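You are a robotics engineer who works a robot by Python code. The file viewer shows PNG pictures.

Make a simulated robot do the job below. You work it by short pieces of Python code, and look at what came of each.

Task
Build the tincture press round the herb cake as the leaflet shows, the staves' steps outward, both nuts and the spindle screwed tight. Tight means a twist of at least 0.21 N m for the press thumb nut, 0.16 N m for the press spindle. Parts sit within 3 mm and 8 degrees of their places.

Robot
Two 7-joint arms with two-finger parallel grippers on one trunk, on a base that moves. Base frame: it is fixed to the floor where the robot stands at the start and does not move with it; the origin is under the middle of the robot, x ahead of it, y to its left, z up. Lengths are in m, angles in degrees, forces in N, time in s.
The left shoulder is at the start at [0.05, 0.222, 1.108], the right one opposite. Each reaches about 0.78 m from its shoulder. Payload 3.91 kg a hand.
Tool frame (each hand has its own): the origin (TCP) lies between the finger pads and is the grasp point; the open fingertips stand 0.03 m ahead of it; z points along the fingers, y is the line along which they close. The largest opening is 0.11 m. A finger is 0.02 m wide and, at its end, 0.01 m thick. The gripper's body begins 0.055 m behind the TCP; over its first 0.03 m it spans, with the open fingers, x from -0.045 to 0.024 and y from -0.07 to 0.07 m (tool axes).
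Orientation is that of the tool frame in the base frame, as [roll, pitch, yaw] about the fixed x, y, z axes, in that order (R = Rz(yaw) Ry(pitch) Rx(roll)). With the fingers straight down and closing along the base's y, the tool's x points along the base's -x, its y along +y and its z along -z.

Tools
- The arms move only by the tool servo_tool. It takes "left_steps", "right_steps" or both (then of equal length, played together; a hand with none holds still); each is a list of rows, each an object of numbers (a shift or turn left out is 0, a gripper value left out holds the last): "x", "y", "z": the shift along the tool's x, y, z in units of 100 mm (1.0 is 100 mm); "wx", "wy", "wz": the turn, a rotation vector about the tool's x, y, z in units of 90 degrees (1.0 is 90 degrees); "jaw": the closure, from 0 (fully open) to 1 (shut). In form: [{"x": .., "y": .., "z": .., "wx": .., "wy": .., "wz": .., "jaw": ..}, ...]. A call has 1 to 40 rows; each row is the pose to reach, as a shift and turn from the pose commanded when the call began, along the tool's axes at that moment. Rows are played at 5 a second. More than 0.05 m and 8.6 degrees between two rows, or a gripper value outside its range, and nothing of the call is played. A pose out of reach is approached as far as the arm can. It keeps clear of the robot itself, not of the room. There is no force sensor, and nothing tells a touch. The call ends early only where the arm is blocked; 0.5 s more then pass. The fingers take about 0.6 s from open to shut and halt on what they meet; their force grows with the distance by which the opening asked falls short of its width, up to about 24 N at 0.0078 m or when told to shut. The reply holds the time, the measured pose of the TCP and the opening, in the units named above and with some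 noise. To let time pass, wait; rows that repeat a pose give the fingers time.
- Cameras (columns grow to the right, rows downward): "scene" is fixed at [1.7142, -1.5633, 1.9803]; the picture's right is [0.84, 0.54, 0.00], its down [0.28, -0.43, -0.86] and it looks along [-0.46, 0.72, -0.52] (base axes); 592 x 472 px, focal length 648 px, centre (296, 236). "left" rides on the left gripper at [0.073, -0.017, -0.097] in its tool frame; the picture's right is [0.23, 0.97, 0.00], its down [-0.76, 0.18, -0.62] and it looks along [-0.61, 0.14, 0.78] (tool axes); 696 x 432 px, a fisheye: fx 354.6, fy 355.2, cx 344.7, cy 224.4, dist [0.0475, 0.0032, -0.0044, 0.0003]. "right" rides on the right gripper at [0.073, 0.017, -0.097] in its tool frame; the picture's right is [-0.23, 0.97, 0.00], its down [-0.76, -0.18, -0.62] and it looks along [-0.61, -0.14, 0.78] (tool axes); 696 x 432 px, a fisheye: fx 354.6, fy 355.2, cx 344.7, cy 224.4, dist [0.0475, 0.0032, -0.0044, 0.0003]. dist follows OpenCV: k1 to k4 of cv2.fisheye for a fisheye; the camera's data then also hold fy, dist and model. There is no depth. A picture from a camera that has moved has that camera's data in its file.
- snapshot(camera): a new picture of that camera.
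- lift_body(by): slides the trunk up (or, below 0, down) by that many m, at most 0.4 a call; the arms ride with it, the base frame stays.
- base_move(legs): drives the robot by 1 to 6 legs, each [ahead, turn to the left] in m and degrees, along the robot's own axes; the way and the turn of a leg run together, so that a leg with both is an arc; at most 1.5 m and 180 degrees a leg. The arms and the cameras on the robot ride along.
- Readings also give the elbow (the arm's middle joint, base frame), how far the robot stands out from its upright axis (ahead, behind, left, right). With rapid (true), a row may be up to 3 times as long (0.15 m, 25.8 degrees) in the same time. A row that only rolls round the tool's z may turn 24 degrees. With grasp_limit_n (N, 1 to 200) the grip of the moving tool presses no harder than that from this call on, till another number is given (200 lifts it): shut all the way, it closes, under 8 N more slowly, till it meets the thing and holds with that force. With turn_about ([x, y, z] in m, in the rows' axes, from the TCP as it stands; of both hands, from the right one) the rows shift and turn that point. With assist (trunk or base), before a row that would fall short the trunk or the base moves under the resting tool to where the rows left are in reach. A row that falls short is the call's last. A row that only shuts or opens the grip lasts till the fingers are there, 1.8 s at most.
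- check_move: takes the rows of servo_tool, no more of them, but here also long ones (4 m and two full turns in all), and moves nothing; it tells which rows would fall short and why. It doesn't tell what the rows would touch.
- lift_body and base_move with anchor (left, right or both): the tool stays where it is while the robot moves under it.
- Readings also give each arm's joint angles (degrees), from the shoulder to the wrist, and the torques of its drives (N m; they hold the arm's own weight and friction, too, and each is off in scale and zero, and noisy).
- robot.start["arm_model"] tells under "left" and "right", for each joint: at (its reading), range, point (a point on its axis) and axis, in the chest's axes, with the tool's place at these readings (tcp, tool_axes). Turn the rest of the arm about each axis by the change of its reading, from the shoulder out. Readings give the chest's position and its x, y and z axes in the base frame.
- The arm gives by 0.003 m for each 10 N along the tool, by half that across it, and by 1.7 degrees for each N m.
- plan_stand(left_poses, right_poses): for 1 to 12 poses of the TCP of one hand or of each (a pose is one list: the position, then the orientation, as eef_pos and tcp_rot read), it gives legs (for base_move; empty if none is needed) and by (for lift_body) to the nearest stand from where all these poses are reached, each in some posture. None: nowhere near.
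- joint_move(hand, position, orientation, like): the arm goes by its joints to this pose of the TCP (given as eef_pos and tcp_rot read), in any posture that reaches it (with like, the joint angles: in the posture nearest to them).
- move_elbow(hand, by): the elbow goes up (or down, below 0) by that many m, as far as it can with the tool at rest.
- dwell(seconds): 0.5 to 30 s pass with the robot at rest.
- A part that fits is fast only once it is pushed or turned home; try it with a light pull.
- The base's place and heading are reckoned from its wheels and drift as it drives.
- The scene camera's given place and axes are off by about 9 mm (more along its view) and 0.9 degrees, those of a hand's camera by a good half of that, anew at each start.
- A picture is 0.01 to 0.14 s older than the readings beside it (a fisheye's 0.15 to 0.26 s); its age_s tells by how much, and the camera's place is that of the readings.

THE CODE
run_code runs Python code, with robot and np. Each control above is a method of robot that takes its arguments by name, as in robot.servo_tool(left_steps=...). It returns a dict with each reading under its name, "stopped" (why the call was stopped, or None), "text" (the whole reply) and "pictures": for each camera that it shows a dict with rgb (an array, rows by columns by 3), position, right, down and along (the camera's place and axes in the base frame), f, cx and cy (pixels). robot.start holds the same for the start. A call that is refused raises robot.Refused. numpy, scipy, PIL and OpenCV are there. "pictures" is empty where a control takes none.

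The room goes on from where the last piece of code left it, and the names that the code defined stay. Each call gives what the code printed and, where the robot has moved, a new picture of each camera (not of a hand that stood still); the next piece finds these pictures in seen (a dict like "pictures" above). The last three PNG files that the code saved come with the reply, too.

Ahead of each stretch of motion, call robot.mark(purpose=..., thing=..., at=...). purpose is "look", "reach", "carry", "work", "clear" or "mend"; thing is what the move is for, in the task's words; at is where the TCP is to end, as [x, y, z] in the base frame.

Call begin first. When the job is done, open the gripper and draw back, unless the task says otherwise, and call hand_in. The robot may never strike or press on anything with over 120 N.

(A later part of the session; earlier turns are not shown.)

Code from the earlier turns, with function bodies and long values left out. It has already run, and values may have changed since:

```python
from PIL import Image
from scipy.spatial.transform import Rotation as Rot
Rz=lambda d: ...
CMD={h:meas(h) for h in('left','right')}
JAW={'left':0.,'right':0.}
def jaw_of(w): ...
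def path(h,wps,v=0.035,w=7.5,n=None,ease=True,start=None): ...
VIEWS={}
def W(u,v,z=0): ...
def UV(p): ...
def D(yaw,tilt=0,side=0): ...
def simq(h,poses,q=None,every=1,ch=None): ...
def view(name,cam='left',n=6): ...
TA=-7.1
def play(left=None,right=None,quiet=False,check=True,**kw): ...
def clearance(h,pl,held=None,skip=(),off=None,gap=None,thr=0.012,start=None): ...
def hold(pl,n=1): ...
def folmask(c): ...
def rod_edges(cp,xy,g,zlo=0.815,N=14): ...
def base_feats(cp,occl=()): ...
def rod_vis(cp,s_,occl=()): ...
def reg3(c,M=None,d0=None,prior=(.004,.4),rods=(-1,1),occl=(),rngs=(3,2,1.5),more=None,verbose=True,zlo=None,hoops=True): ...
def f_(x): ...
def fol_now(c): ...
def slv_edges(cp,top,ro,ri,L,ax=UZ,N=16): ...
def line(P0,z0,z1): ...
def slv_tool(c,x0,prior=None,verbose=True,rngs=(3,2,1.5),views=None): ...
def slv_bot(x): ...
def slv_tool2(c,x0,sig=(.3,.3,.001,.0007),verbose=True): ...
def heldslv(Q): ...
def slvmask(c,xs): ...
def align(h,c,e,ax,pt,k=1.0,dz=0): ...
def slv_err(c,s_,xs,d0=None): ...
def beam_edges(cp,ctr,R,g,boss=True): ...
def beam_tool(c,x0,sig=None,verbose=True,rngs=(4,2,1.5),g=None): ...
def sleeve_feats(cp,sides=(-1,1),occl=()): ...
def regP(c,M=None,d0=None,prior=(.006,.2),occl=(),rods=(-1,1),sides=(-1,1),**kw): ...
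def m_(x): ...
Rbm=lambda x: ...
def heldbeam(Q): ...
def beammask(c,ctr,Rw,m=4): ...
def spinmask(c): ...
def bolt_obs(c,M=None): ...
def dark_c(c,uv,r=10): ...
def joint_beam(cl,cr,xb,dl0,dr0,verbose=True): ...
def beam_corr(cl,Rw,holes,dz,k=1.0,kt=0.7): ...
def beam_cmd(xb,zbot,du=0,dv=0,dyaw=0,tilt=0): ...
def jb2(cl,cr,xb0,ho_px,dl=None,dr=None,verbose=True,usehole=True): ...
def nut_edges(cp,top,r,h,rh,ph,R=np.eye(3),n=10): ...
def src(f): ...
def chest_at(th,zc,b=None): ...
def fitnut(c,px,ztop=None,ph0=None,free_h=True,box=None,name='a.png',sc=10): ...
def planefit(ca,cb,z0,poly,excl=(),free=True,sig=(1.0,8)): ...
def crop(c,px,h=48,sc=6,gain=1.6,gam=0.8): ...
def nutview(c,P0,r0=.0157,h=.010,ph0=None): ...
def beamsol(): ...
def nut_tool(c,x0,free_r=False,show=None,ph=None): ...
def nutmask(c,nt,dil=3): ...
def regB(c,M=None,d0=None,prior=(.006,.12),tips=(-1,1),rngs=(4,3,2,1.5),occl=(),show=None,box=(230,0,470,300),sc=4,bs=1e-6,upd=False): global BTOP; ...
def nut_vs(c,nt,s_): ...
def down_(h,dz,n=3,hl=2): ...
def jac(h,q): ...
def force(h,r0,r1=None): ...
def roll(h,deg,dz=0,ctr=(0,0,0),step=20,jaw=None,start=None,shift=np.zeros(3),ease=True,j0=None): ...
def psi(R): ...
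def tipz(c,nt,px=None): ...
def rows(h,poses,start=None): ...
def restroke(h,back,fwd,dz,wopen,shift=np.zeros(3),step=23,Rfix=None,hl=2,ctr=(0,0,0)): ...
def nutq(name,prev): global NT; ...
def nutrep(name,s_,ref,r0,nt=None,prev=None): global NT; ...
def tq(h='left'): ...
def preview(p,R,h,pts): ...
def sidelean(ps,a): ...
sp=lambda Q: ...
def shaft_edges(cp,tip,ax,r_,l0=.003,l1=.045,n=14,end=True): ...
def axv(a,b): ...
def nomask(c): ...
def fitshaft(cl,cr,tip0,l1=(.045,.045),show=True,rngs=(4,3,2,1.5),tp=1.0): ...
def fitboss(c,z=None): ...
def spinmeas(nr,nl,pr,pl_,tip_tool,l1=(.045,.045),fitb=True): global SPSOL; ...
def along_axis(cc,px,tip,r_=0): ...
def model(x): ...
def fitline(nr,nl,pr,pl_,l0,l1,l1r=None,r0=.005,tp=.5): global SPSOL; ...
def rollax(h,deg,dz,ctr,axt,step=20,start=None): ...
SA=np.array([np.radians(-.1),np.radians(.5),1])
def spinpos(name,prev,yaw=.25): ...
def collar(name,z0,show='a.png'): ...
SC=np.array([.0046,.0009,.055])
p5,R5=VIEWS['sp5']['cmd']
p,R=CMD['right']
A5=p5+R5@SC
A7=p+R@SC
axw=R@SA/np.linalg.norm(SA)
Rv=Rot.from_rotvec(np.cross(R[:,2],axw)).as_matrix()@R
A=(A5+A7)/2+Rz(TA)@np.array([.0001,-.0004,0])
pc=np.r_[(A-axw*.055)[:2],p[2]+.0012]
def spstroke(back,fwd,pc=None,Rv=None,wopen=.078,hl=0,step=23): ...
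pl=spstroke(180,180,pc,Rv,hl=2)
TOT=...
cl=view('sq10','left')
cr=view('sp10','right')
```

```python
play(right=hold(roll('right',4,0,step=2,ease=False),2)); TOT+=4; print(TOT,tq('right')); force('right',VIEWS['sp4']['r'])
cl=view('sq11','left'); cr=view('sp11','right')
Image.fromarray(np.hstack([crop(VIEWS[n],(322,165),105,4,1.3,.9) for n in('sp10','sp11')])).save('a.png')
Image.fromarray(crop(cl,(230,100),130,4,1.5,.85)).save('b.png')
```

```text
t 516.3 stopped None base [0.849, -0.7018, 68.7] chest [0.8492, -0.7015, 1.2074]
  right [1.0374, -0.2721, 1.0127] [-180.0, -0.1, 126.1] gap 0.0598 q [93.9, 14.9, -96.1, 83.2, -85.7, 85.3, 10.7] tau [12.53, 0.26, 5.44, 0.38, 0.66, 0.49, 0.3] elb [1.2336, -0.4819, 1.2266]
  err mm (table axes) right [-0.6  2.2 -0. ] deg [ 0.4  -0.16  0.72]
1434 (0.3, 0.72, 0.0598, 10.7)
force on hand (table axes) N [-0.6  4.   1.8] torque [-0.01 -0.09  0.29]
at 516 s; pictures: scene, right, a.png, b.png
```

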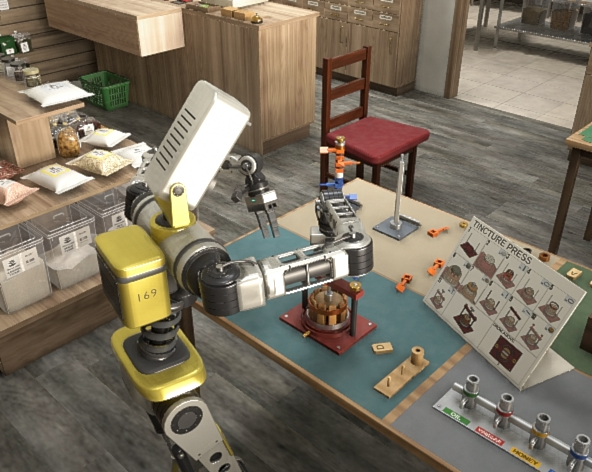

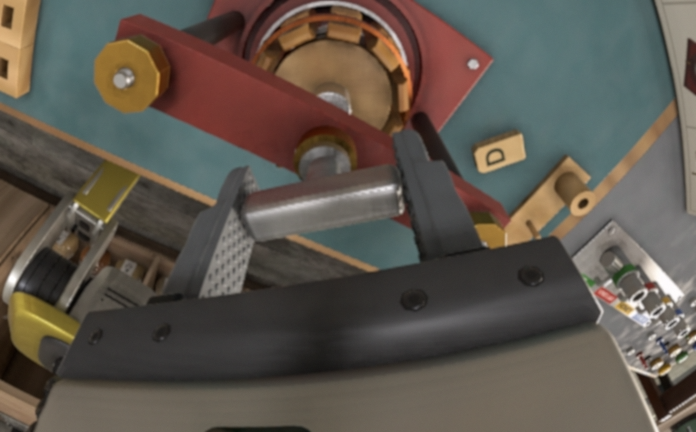

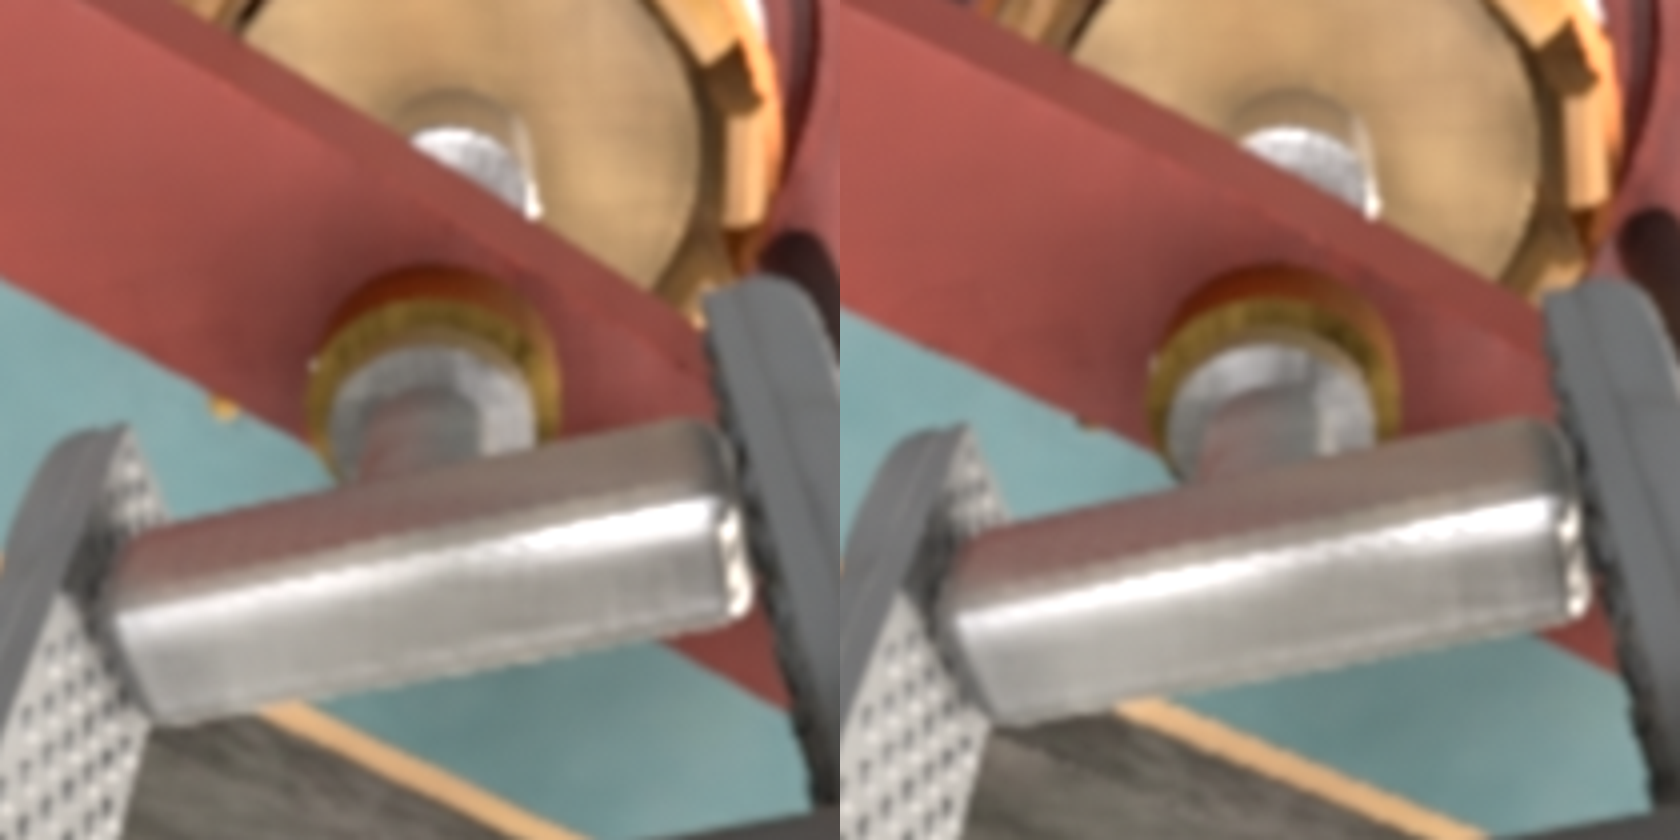

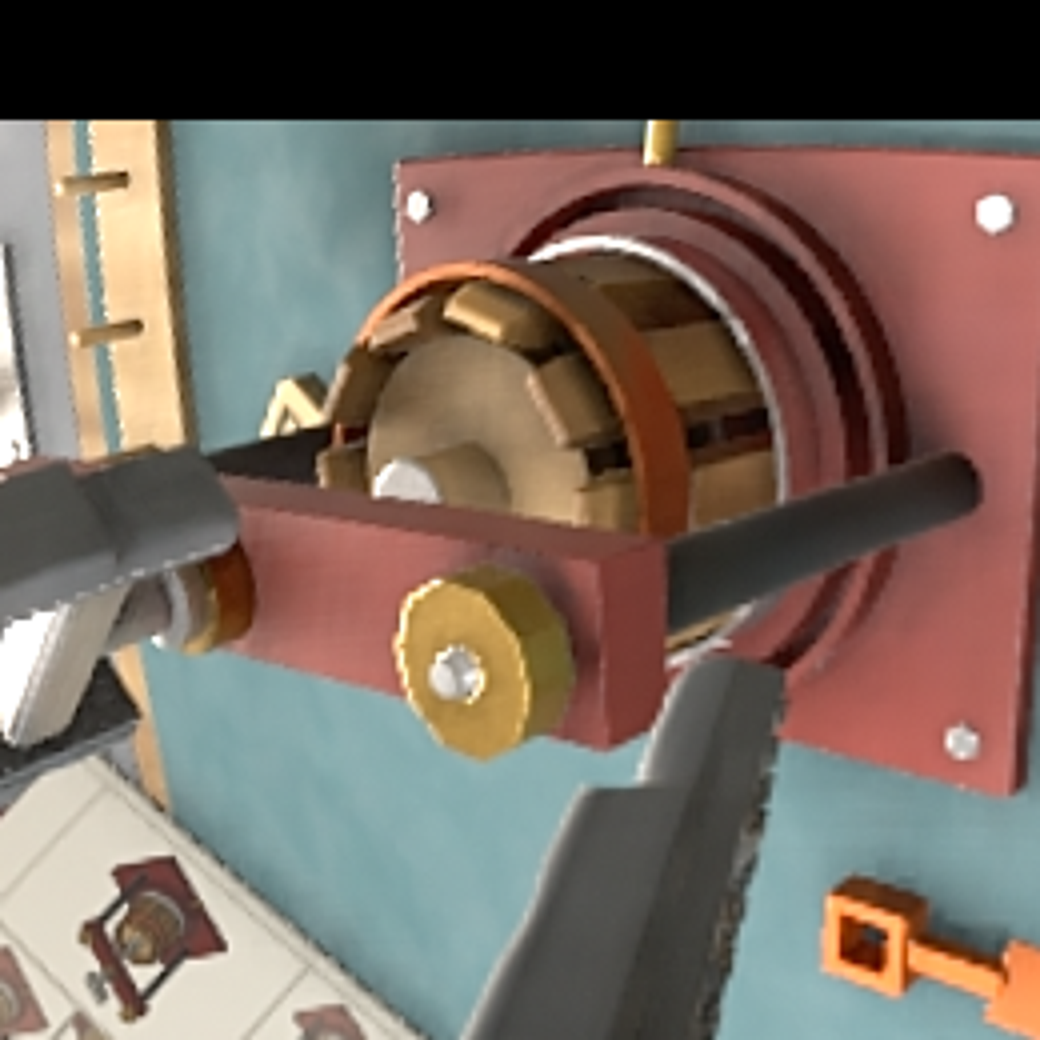

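```python
play(right=hold(roll('right',5,0,step=2.5,ease=False),1)); TOT+=5; print(TOT,tq('right')); force('right',VIEWS['sp4']['r'])
cr=view('sp12','right')
Image.fromarray(np.hstack([crop(VIEWS[n],(322,165),105,4,1.3,.9) for n in('sp11','sp12')])).save('a.png')
```

```text
t 517.0 stopped None base [0.849, -0.7018, 68.7] chest [0.8493, -0.7015, 1.2074]
  right [1.0375, -0.2722, 1.0127] [-180.0, -0.1, 121.5] gap 0.0598 q [93.9, 14.9, -96.1, 83.2, -85.7, 85.2, 15.3] tau [12.56, 0.27, 5.38, 0.13, 0.71, 0.47, 0.53] elb [1.2336, -0.4819, 1.2266]
  err mm (table axes) right [-0.4  2.1 -0. ] deg [ 0.41 -0.16  1.12]
1439 (0.53, 1.12, 0.0598, 15.3)
force on hand (table axes) N [-0.1  3.5  1.9] torque [ 0.09 -0.02  0.52]
at 517 s; pictures: scene, right, a.png
```

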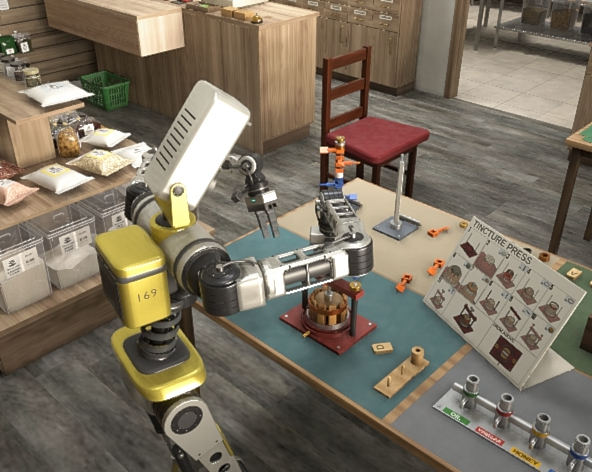

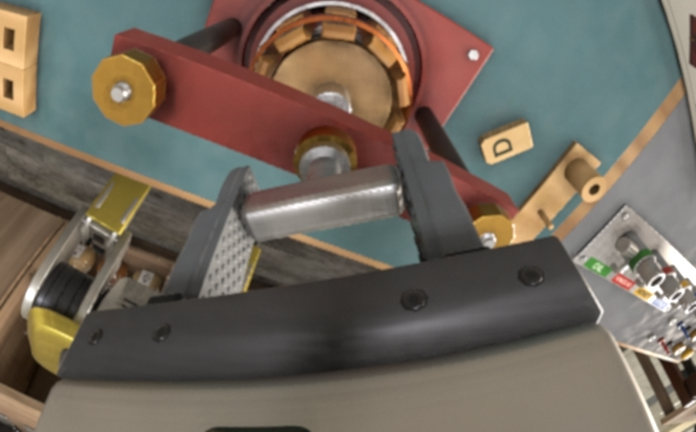

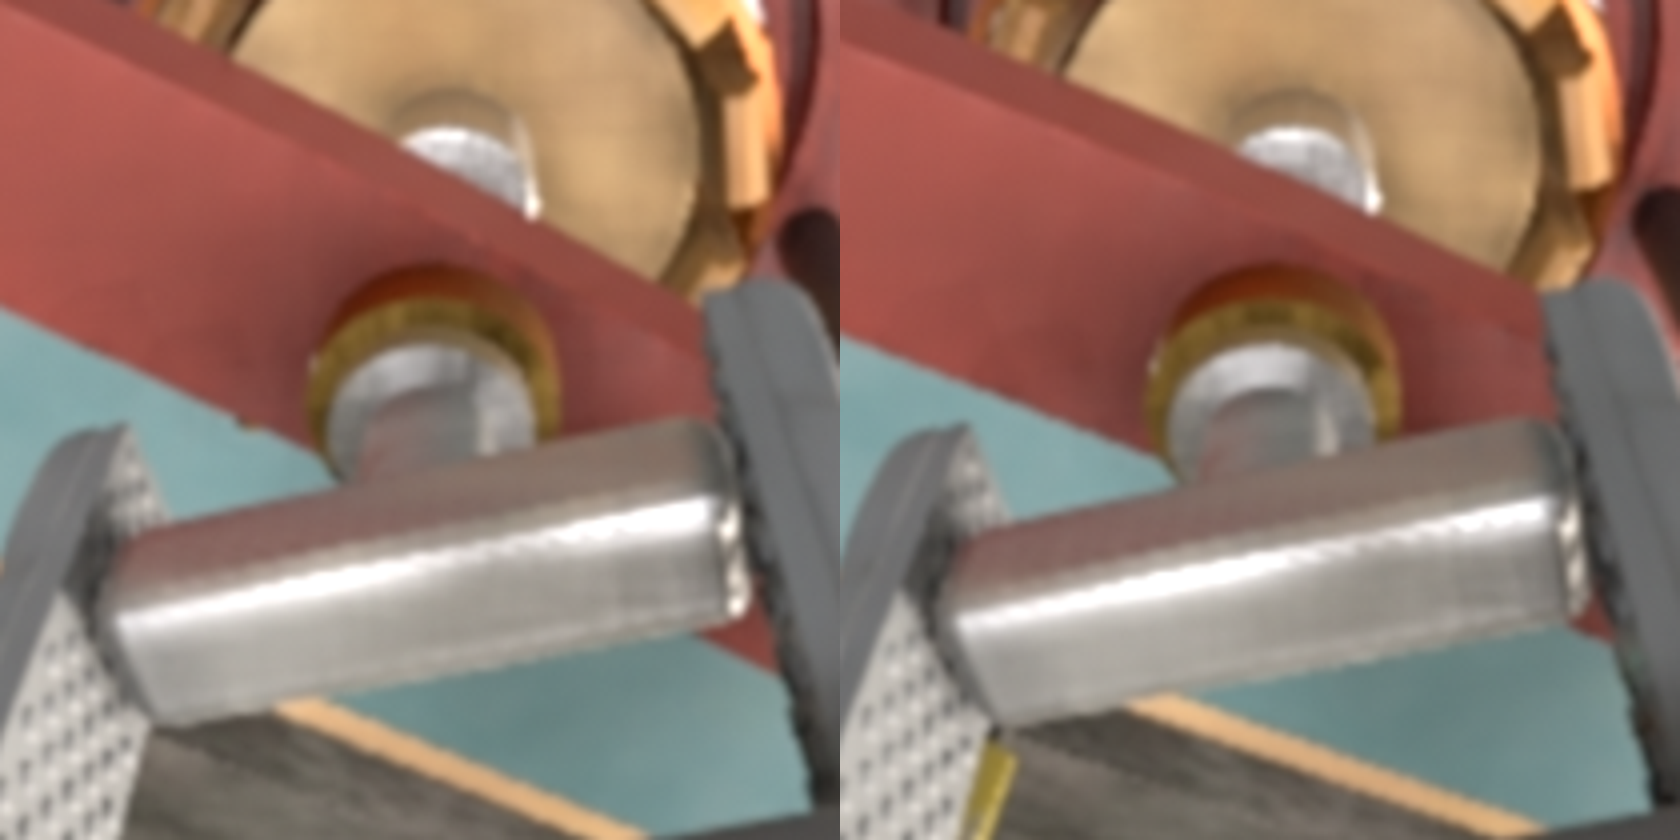

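```python
p,R=CMD['right']; jo=jaw_of(.08); robot.mark(purpose='clear',thing='press spindle',at=[float(v) for v in p+[0,0,.1]])
j_=JAW['right']; JAW['right']=jo; pl=[(p,R,jo)]+hold(path('right',[(p+[0,0,.035],R,jo,.7),(p+[0,0,.10],R,0.0)],v=.03),2); JAW['right']=j_
play(right=pl)
cr=view('fin_r','right'); cl=view('fin_l','left'); sc_=view('fin_s','scene',4)
Image.fromarray(crop(cl,(225,110),150,4,1.5,.85)[150:]).save('a.png'); Image.fromarray(crop(cr,(330,90),170,4,1.3,.9)[320:1150]).save('b.png'); Image.fromarray(crop(sc_,(330,300),70,8,1.4,.9)).save('c.png')
```

```text
t 519.2 stopped None base [0.849, -0.7018, 68.7] chest [0.8492, -0.702, 1.2074]
  right [1.0366, -0.2737, 1.1136] [-179.7, -0.2, 120.6] gap 0.1098 q [102.8, 14.3, -89.7, 80.2, -78.1, 95.1, 14.7] tau [12.56, 0.08, 5.55, -1.0, -0.04, -0.03, 0.0] elb [1.2303, -0.4889, 1.2723]
  err mm (table axes) right [-1.2  0.5  0.9] deg [0.31 0.13 0.22]
at 519 s; pictures: scene, right, a.png, b.png, c.png
```

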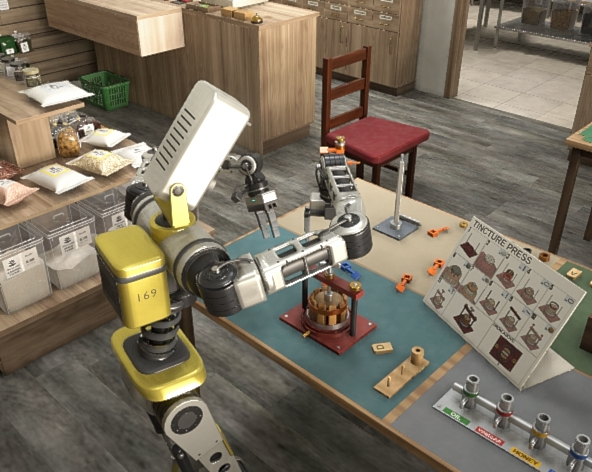

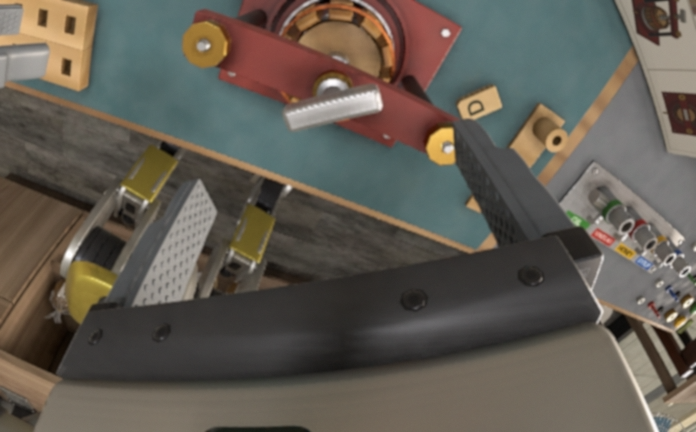

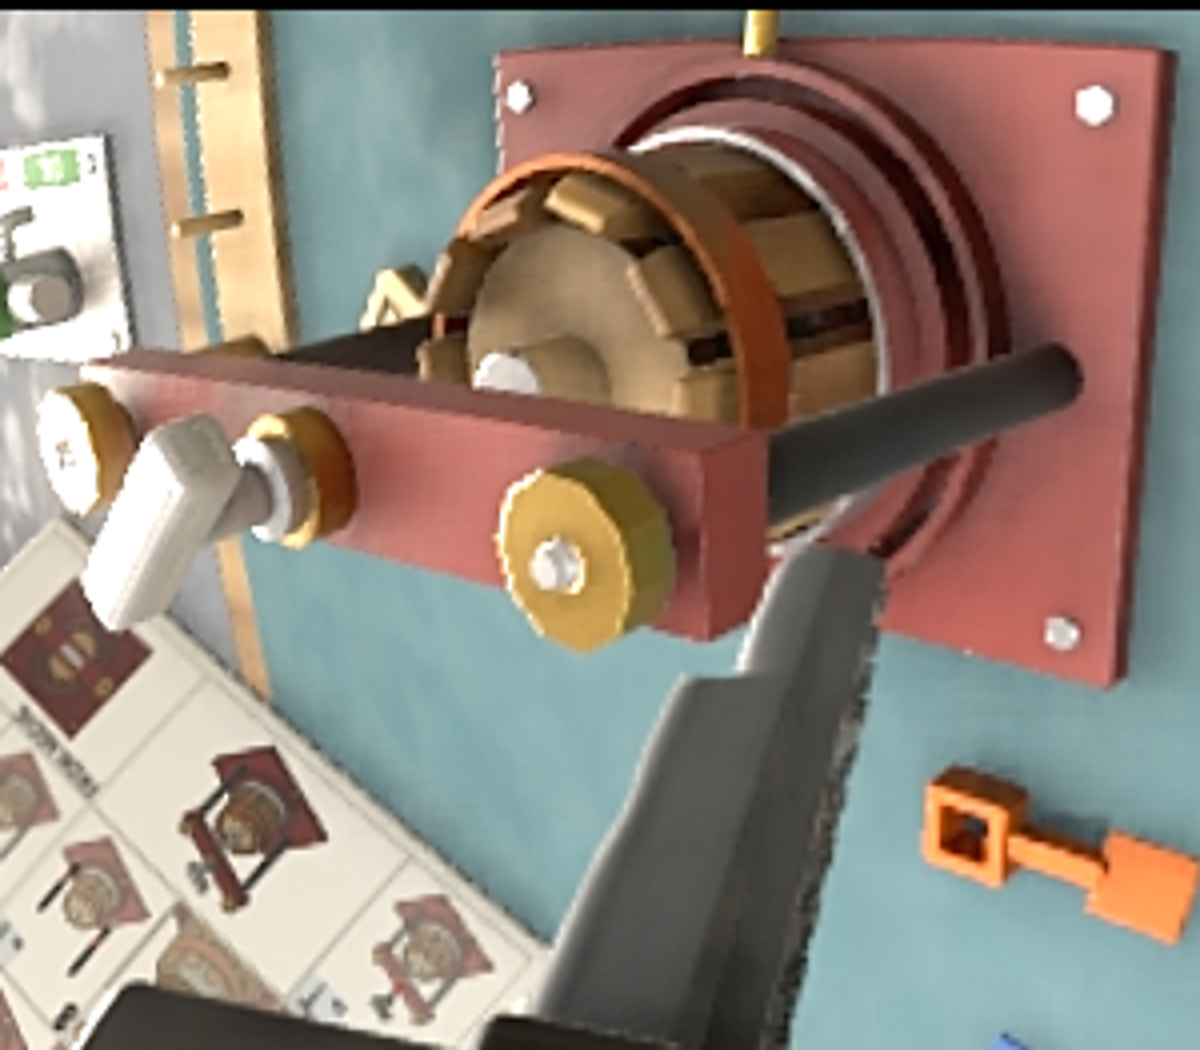

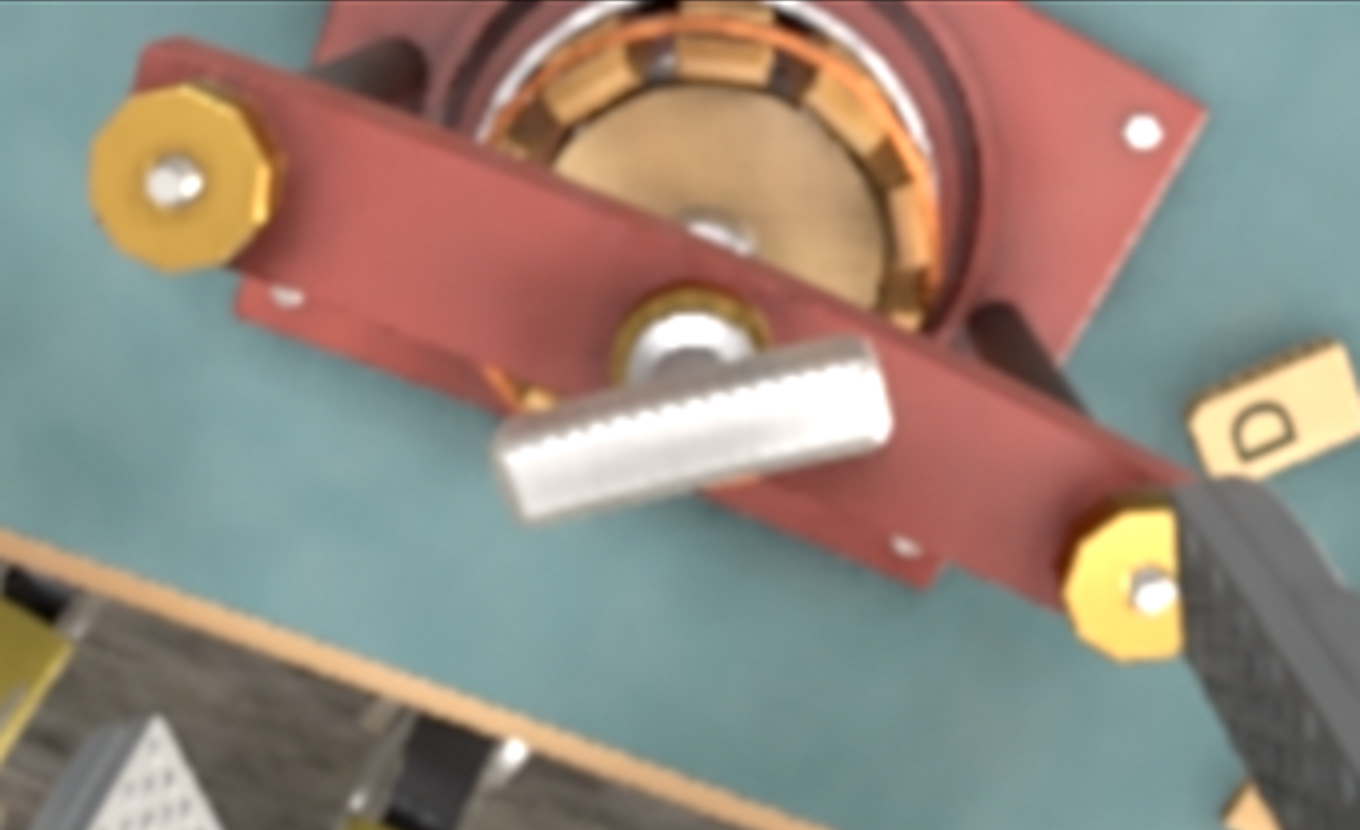

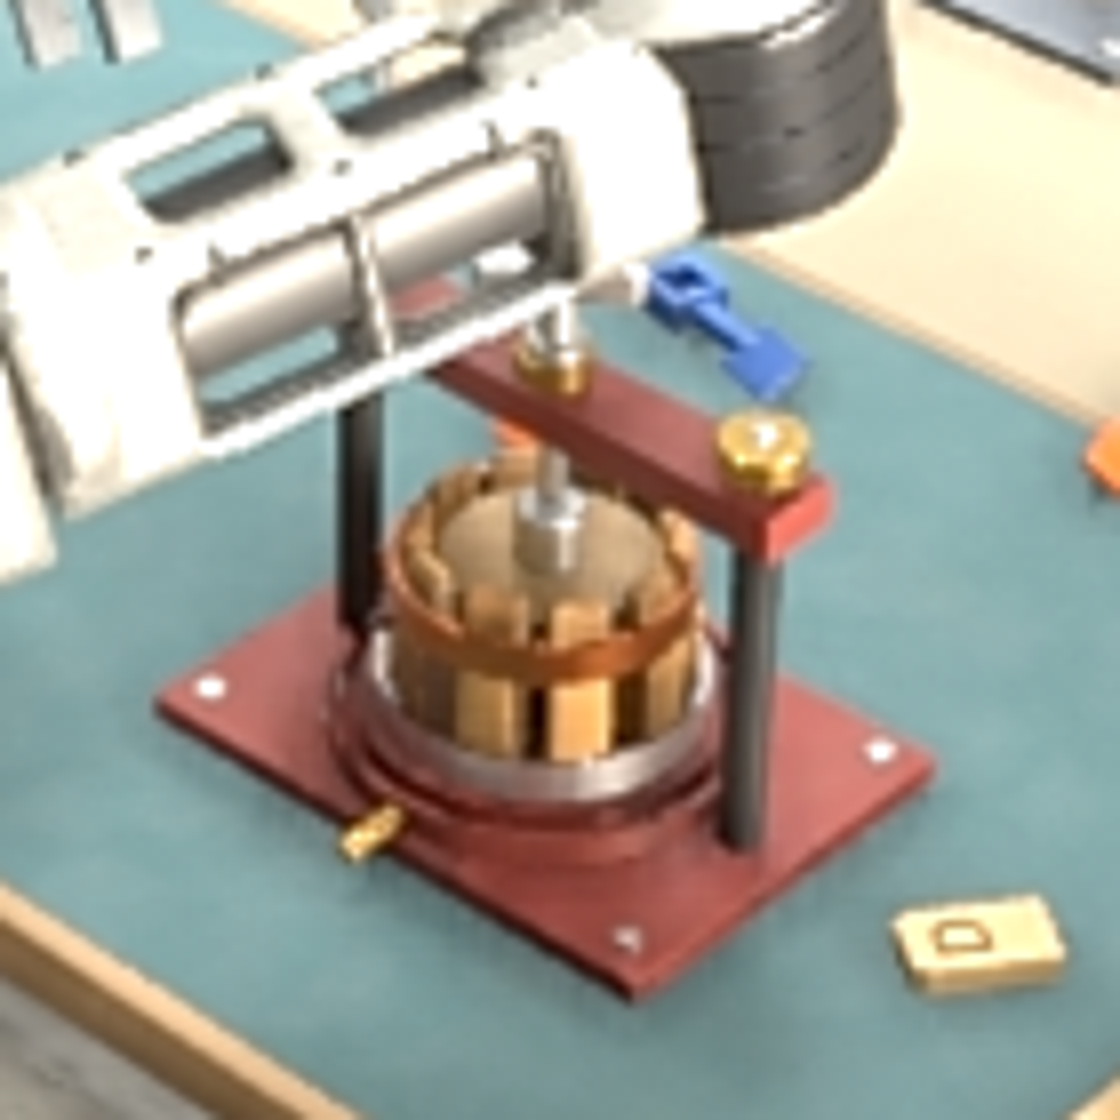

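```python
tr=W(.70,.04,1.115); robot.mark(purpose='clear',thing='tincture press',at=[float(v) for v in tr])
plr=hold(path('right',[(tr,D(290),0.0)],v=.035),1); pll=hold(path('left',[(W(.285,.155,1.07),CMD['left'][1],0.0)],n=6),1)
simq('right',plr,every=9); simq('left',pll,every=9)
play(left=pll,right=plr)
sc_=view('fin_s2','scene',4); s0=robot.start['pictures']['scene']['rgb']
A=np.array(Image.fromarray(s0.astype(np.uint8)).crop((190,130,592,472)).resize((1005,855),Image.BICUBIC)); B_=np.array(Image.fromarray(sc_['rgb'].astype(np.uint8)).crop((190,130,592,472)).resize((1005,855),Image.BICUBIC))
Image.fromarray(np.hstack([A,B_])).save('a.png'); Image.fromarray(crop(sc_,(330,300),70,8,1.3,.9)).save('b.png')
```

```text
0 [103.  18. -90.  85. -78.  95.  18.] err 0.0 0.0 elbow uv [ 0.79 -0.01  1.27]
8 [107.  55. -89. 122. -74.  97.  34.] err 0.0 0.0 elbow uv [ 0.92 -0.14  1.26]
0 [  77.   66.  -74.  116.  -75.   74. -131.] err 0.0 0.0 elbow uv [-0.    0.05  1.18]
6 [  79.   76.  -71.  121.  -69.   78. -134.] err 0.0 0.0 elbow uv [-0.03  0.01  1.2 ]
t 521.3 stopped None base [0.849, -0.7018, 68.7] chest [0.8481, -0.7008, 1.2053]
  left [0.7636, -0.2805, 1.0719] [-152.0, 0.7, -108.2] gap 0.1098 q [78.9, 76.1, -70.5, 120.8, -69.5, 77.7, -133.3] tau [7.07, 2.34, 5.0, -0.88, 0.22, -0.43, 0.07] elb [0.4297, -0.3876, 1.1958]
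  right [1.1587, -0.4419, 1.1151] [179.9, -0.2, 103.6] gap 0.1098 q [107.1, 54.4, -88.8, 121.4, -73.7, 97.5, 33.3] tau [8.73, -0.76, 5.4, -1.09, 0.08, 0.04, -0.04] elb [1.3547, -0.6507, 1.2624]
  err mm (table axes) left [2.7 0.4 1.9] deg [ 0.69 -0.14  0.42]
  err mm (table axes) right [-1.3  0.6  0.1] deg [ 0.22 -0.03  0.22]
at 521 s; pictures: scene, right, left, b.png
```

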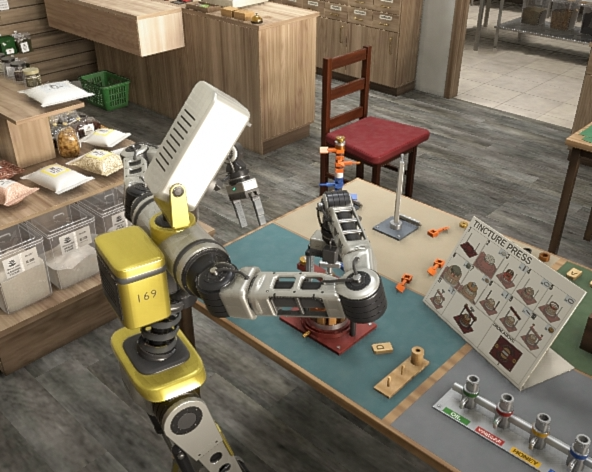

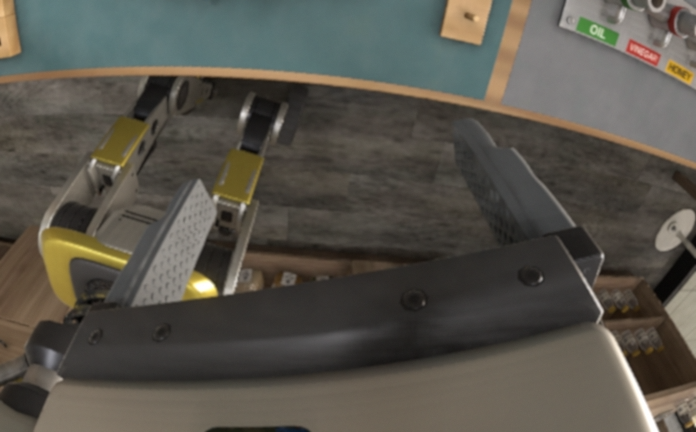

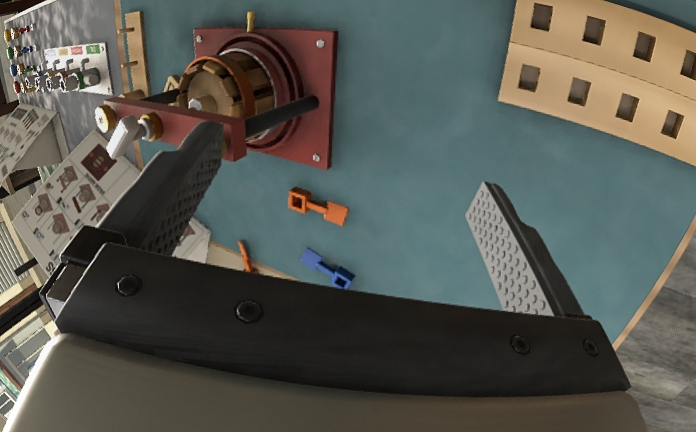

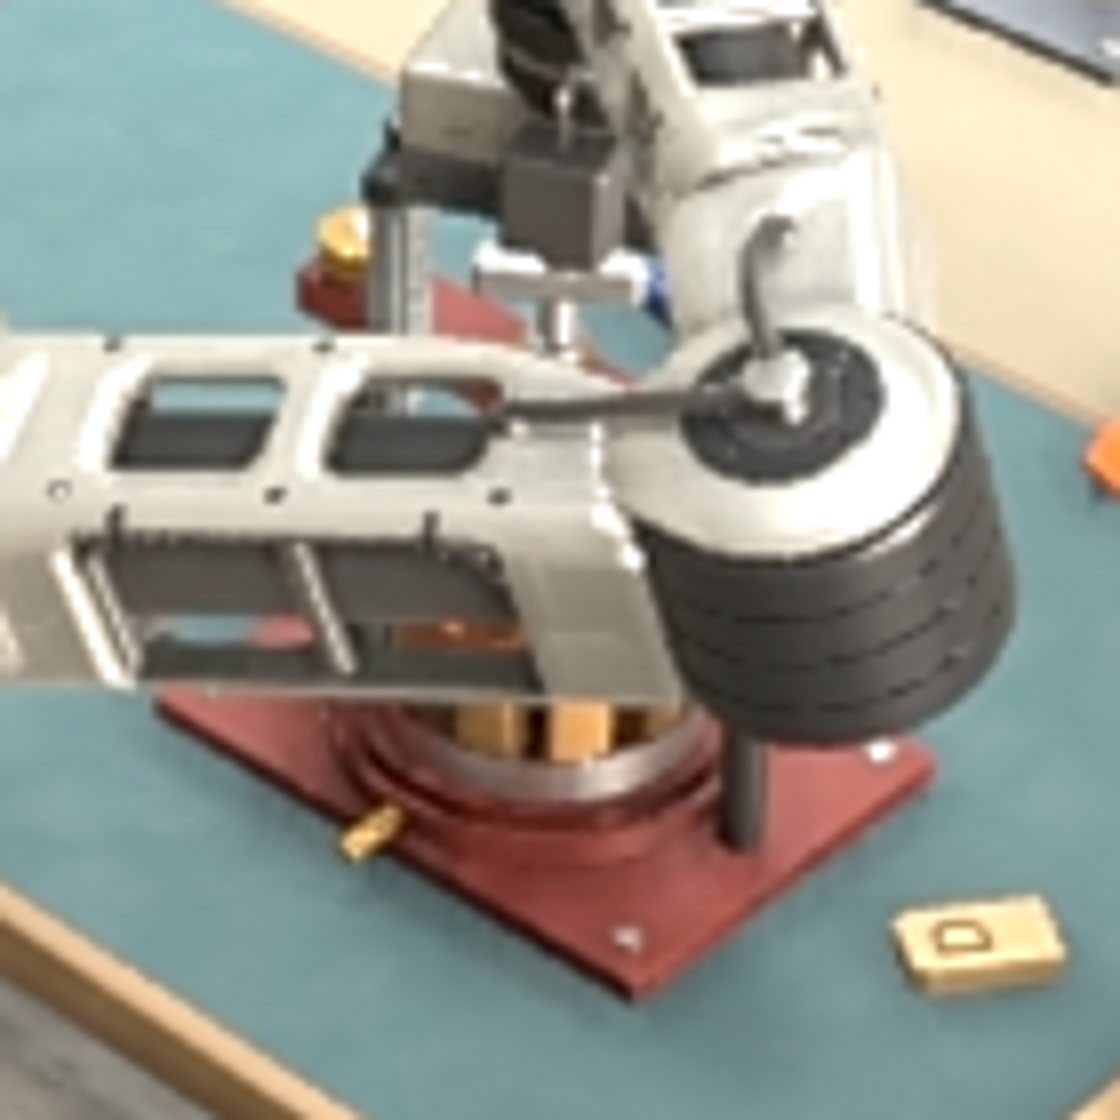

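```python
A=np.array(Image.fromarray(s0.astype(np.uint8)).crop((190,130,592,472)).resize((1005,855),Image.BICUBIC)); B_=np.array(Image.fromarray(VIEWS['fin_s']['rgb'].astype(np.uint8)).crop((190,130,592,472)).resize((1005,855),Image.BICUBIC))
Image.fromarray(np.hstack([A,B_])).save('cmp.png')
```

```text
at 521 s; pictures: none, as the robot has not moved
```

```python
import os
im=Image.fromarray(np.hstack([A,B_])).resize((1608,684),Image.LANCZOS); im.save('a.png'); print(os.path.abspath('a.png'),im.size)
```

```text
/workdir/runs/start0/a.png (1608, 684)
at 521 s; pictures: a.png
```

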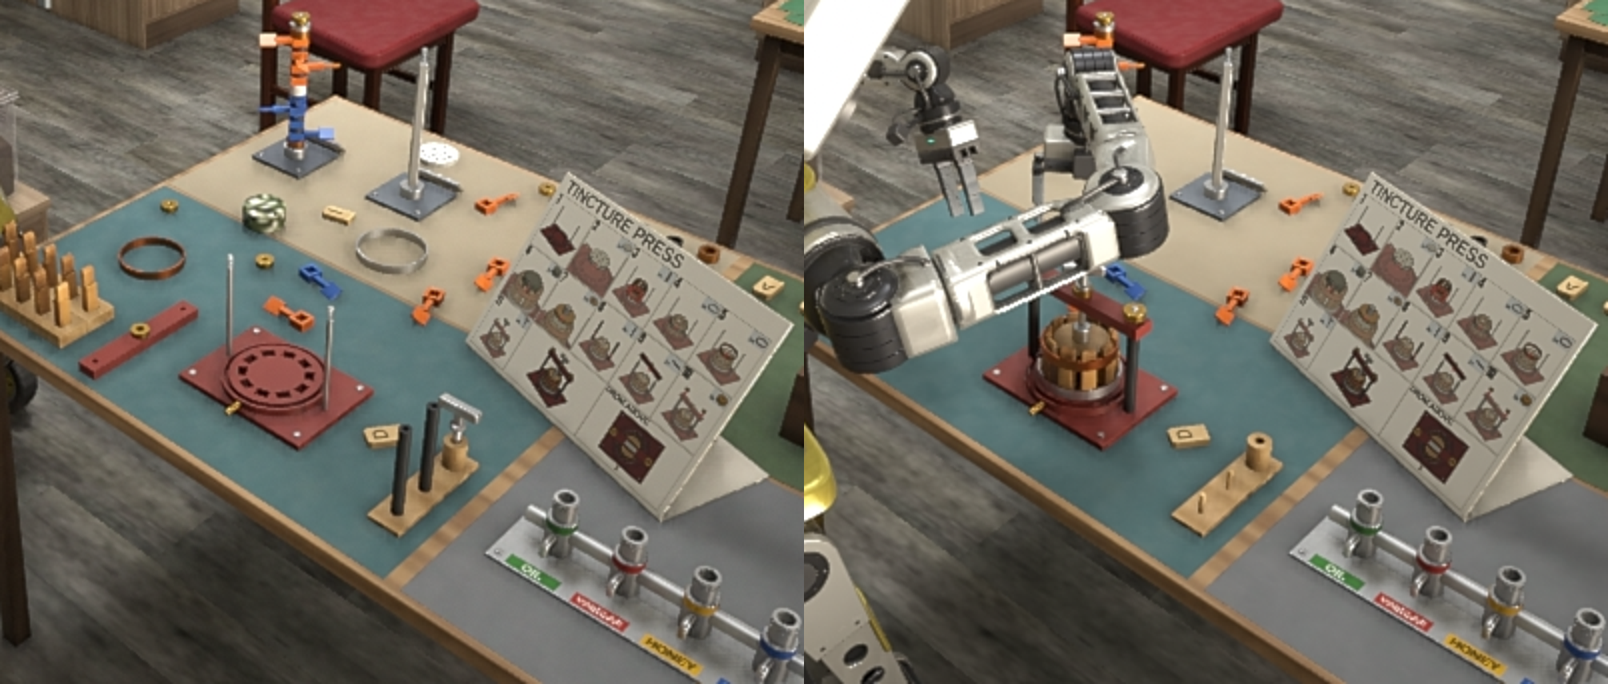

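Request:
hand_in()

```text
Handed in.
```

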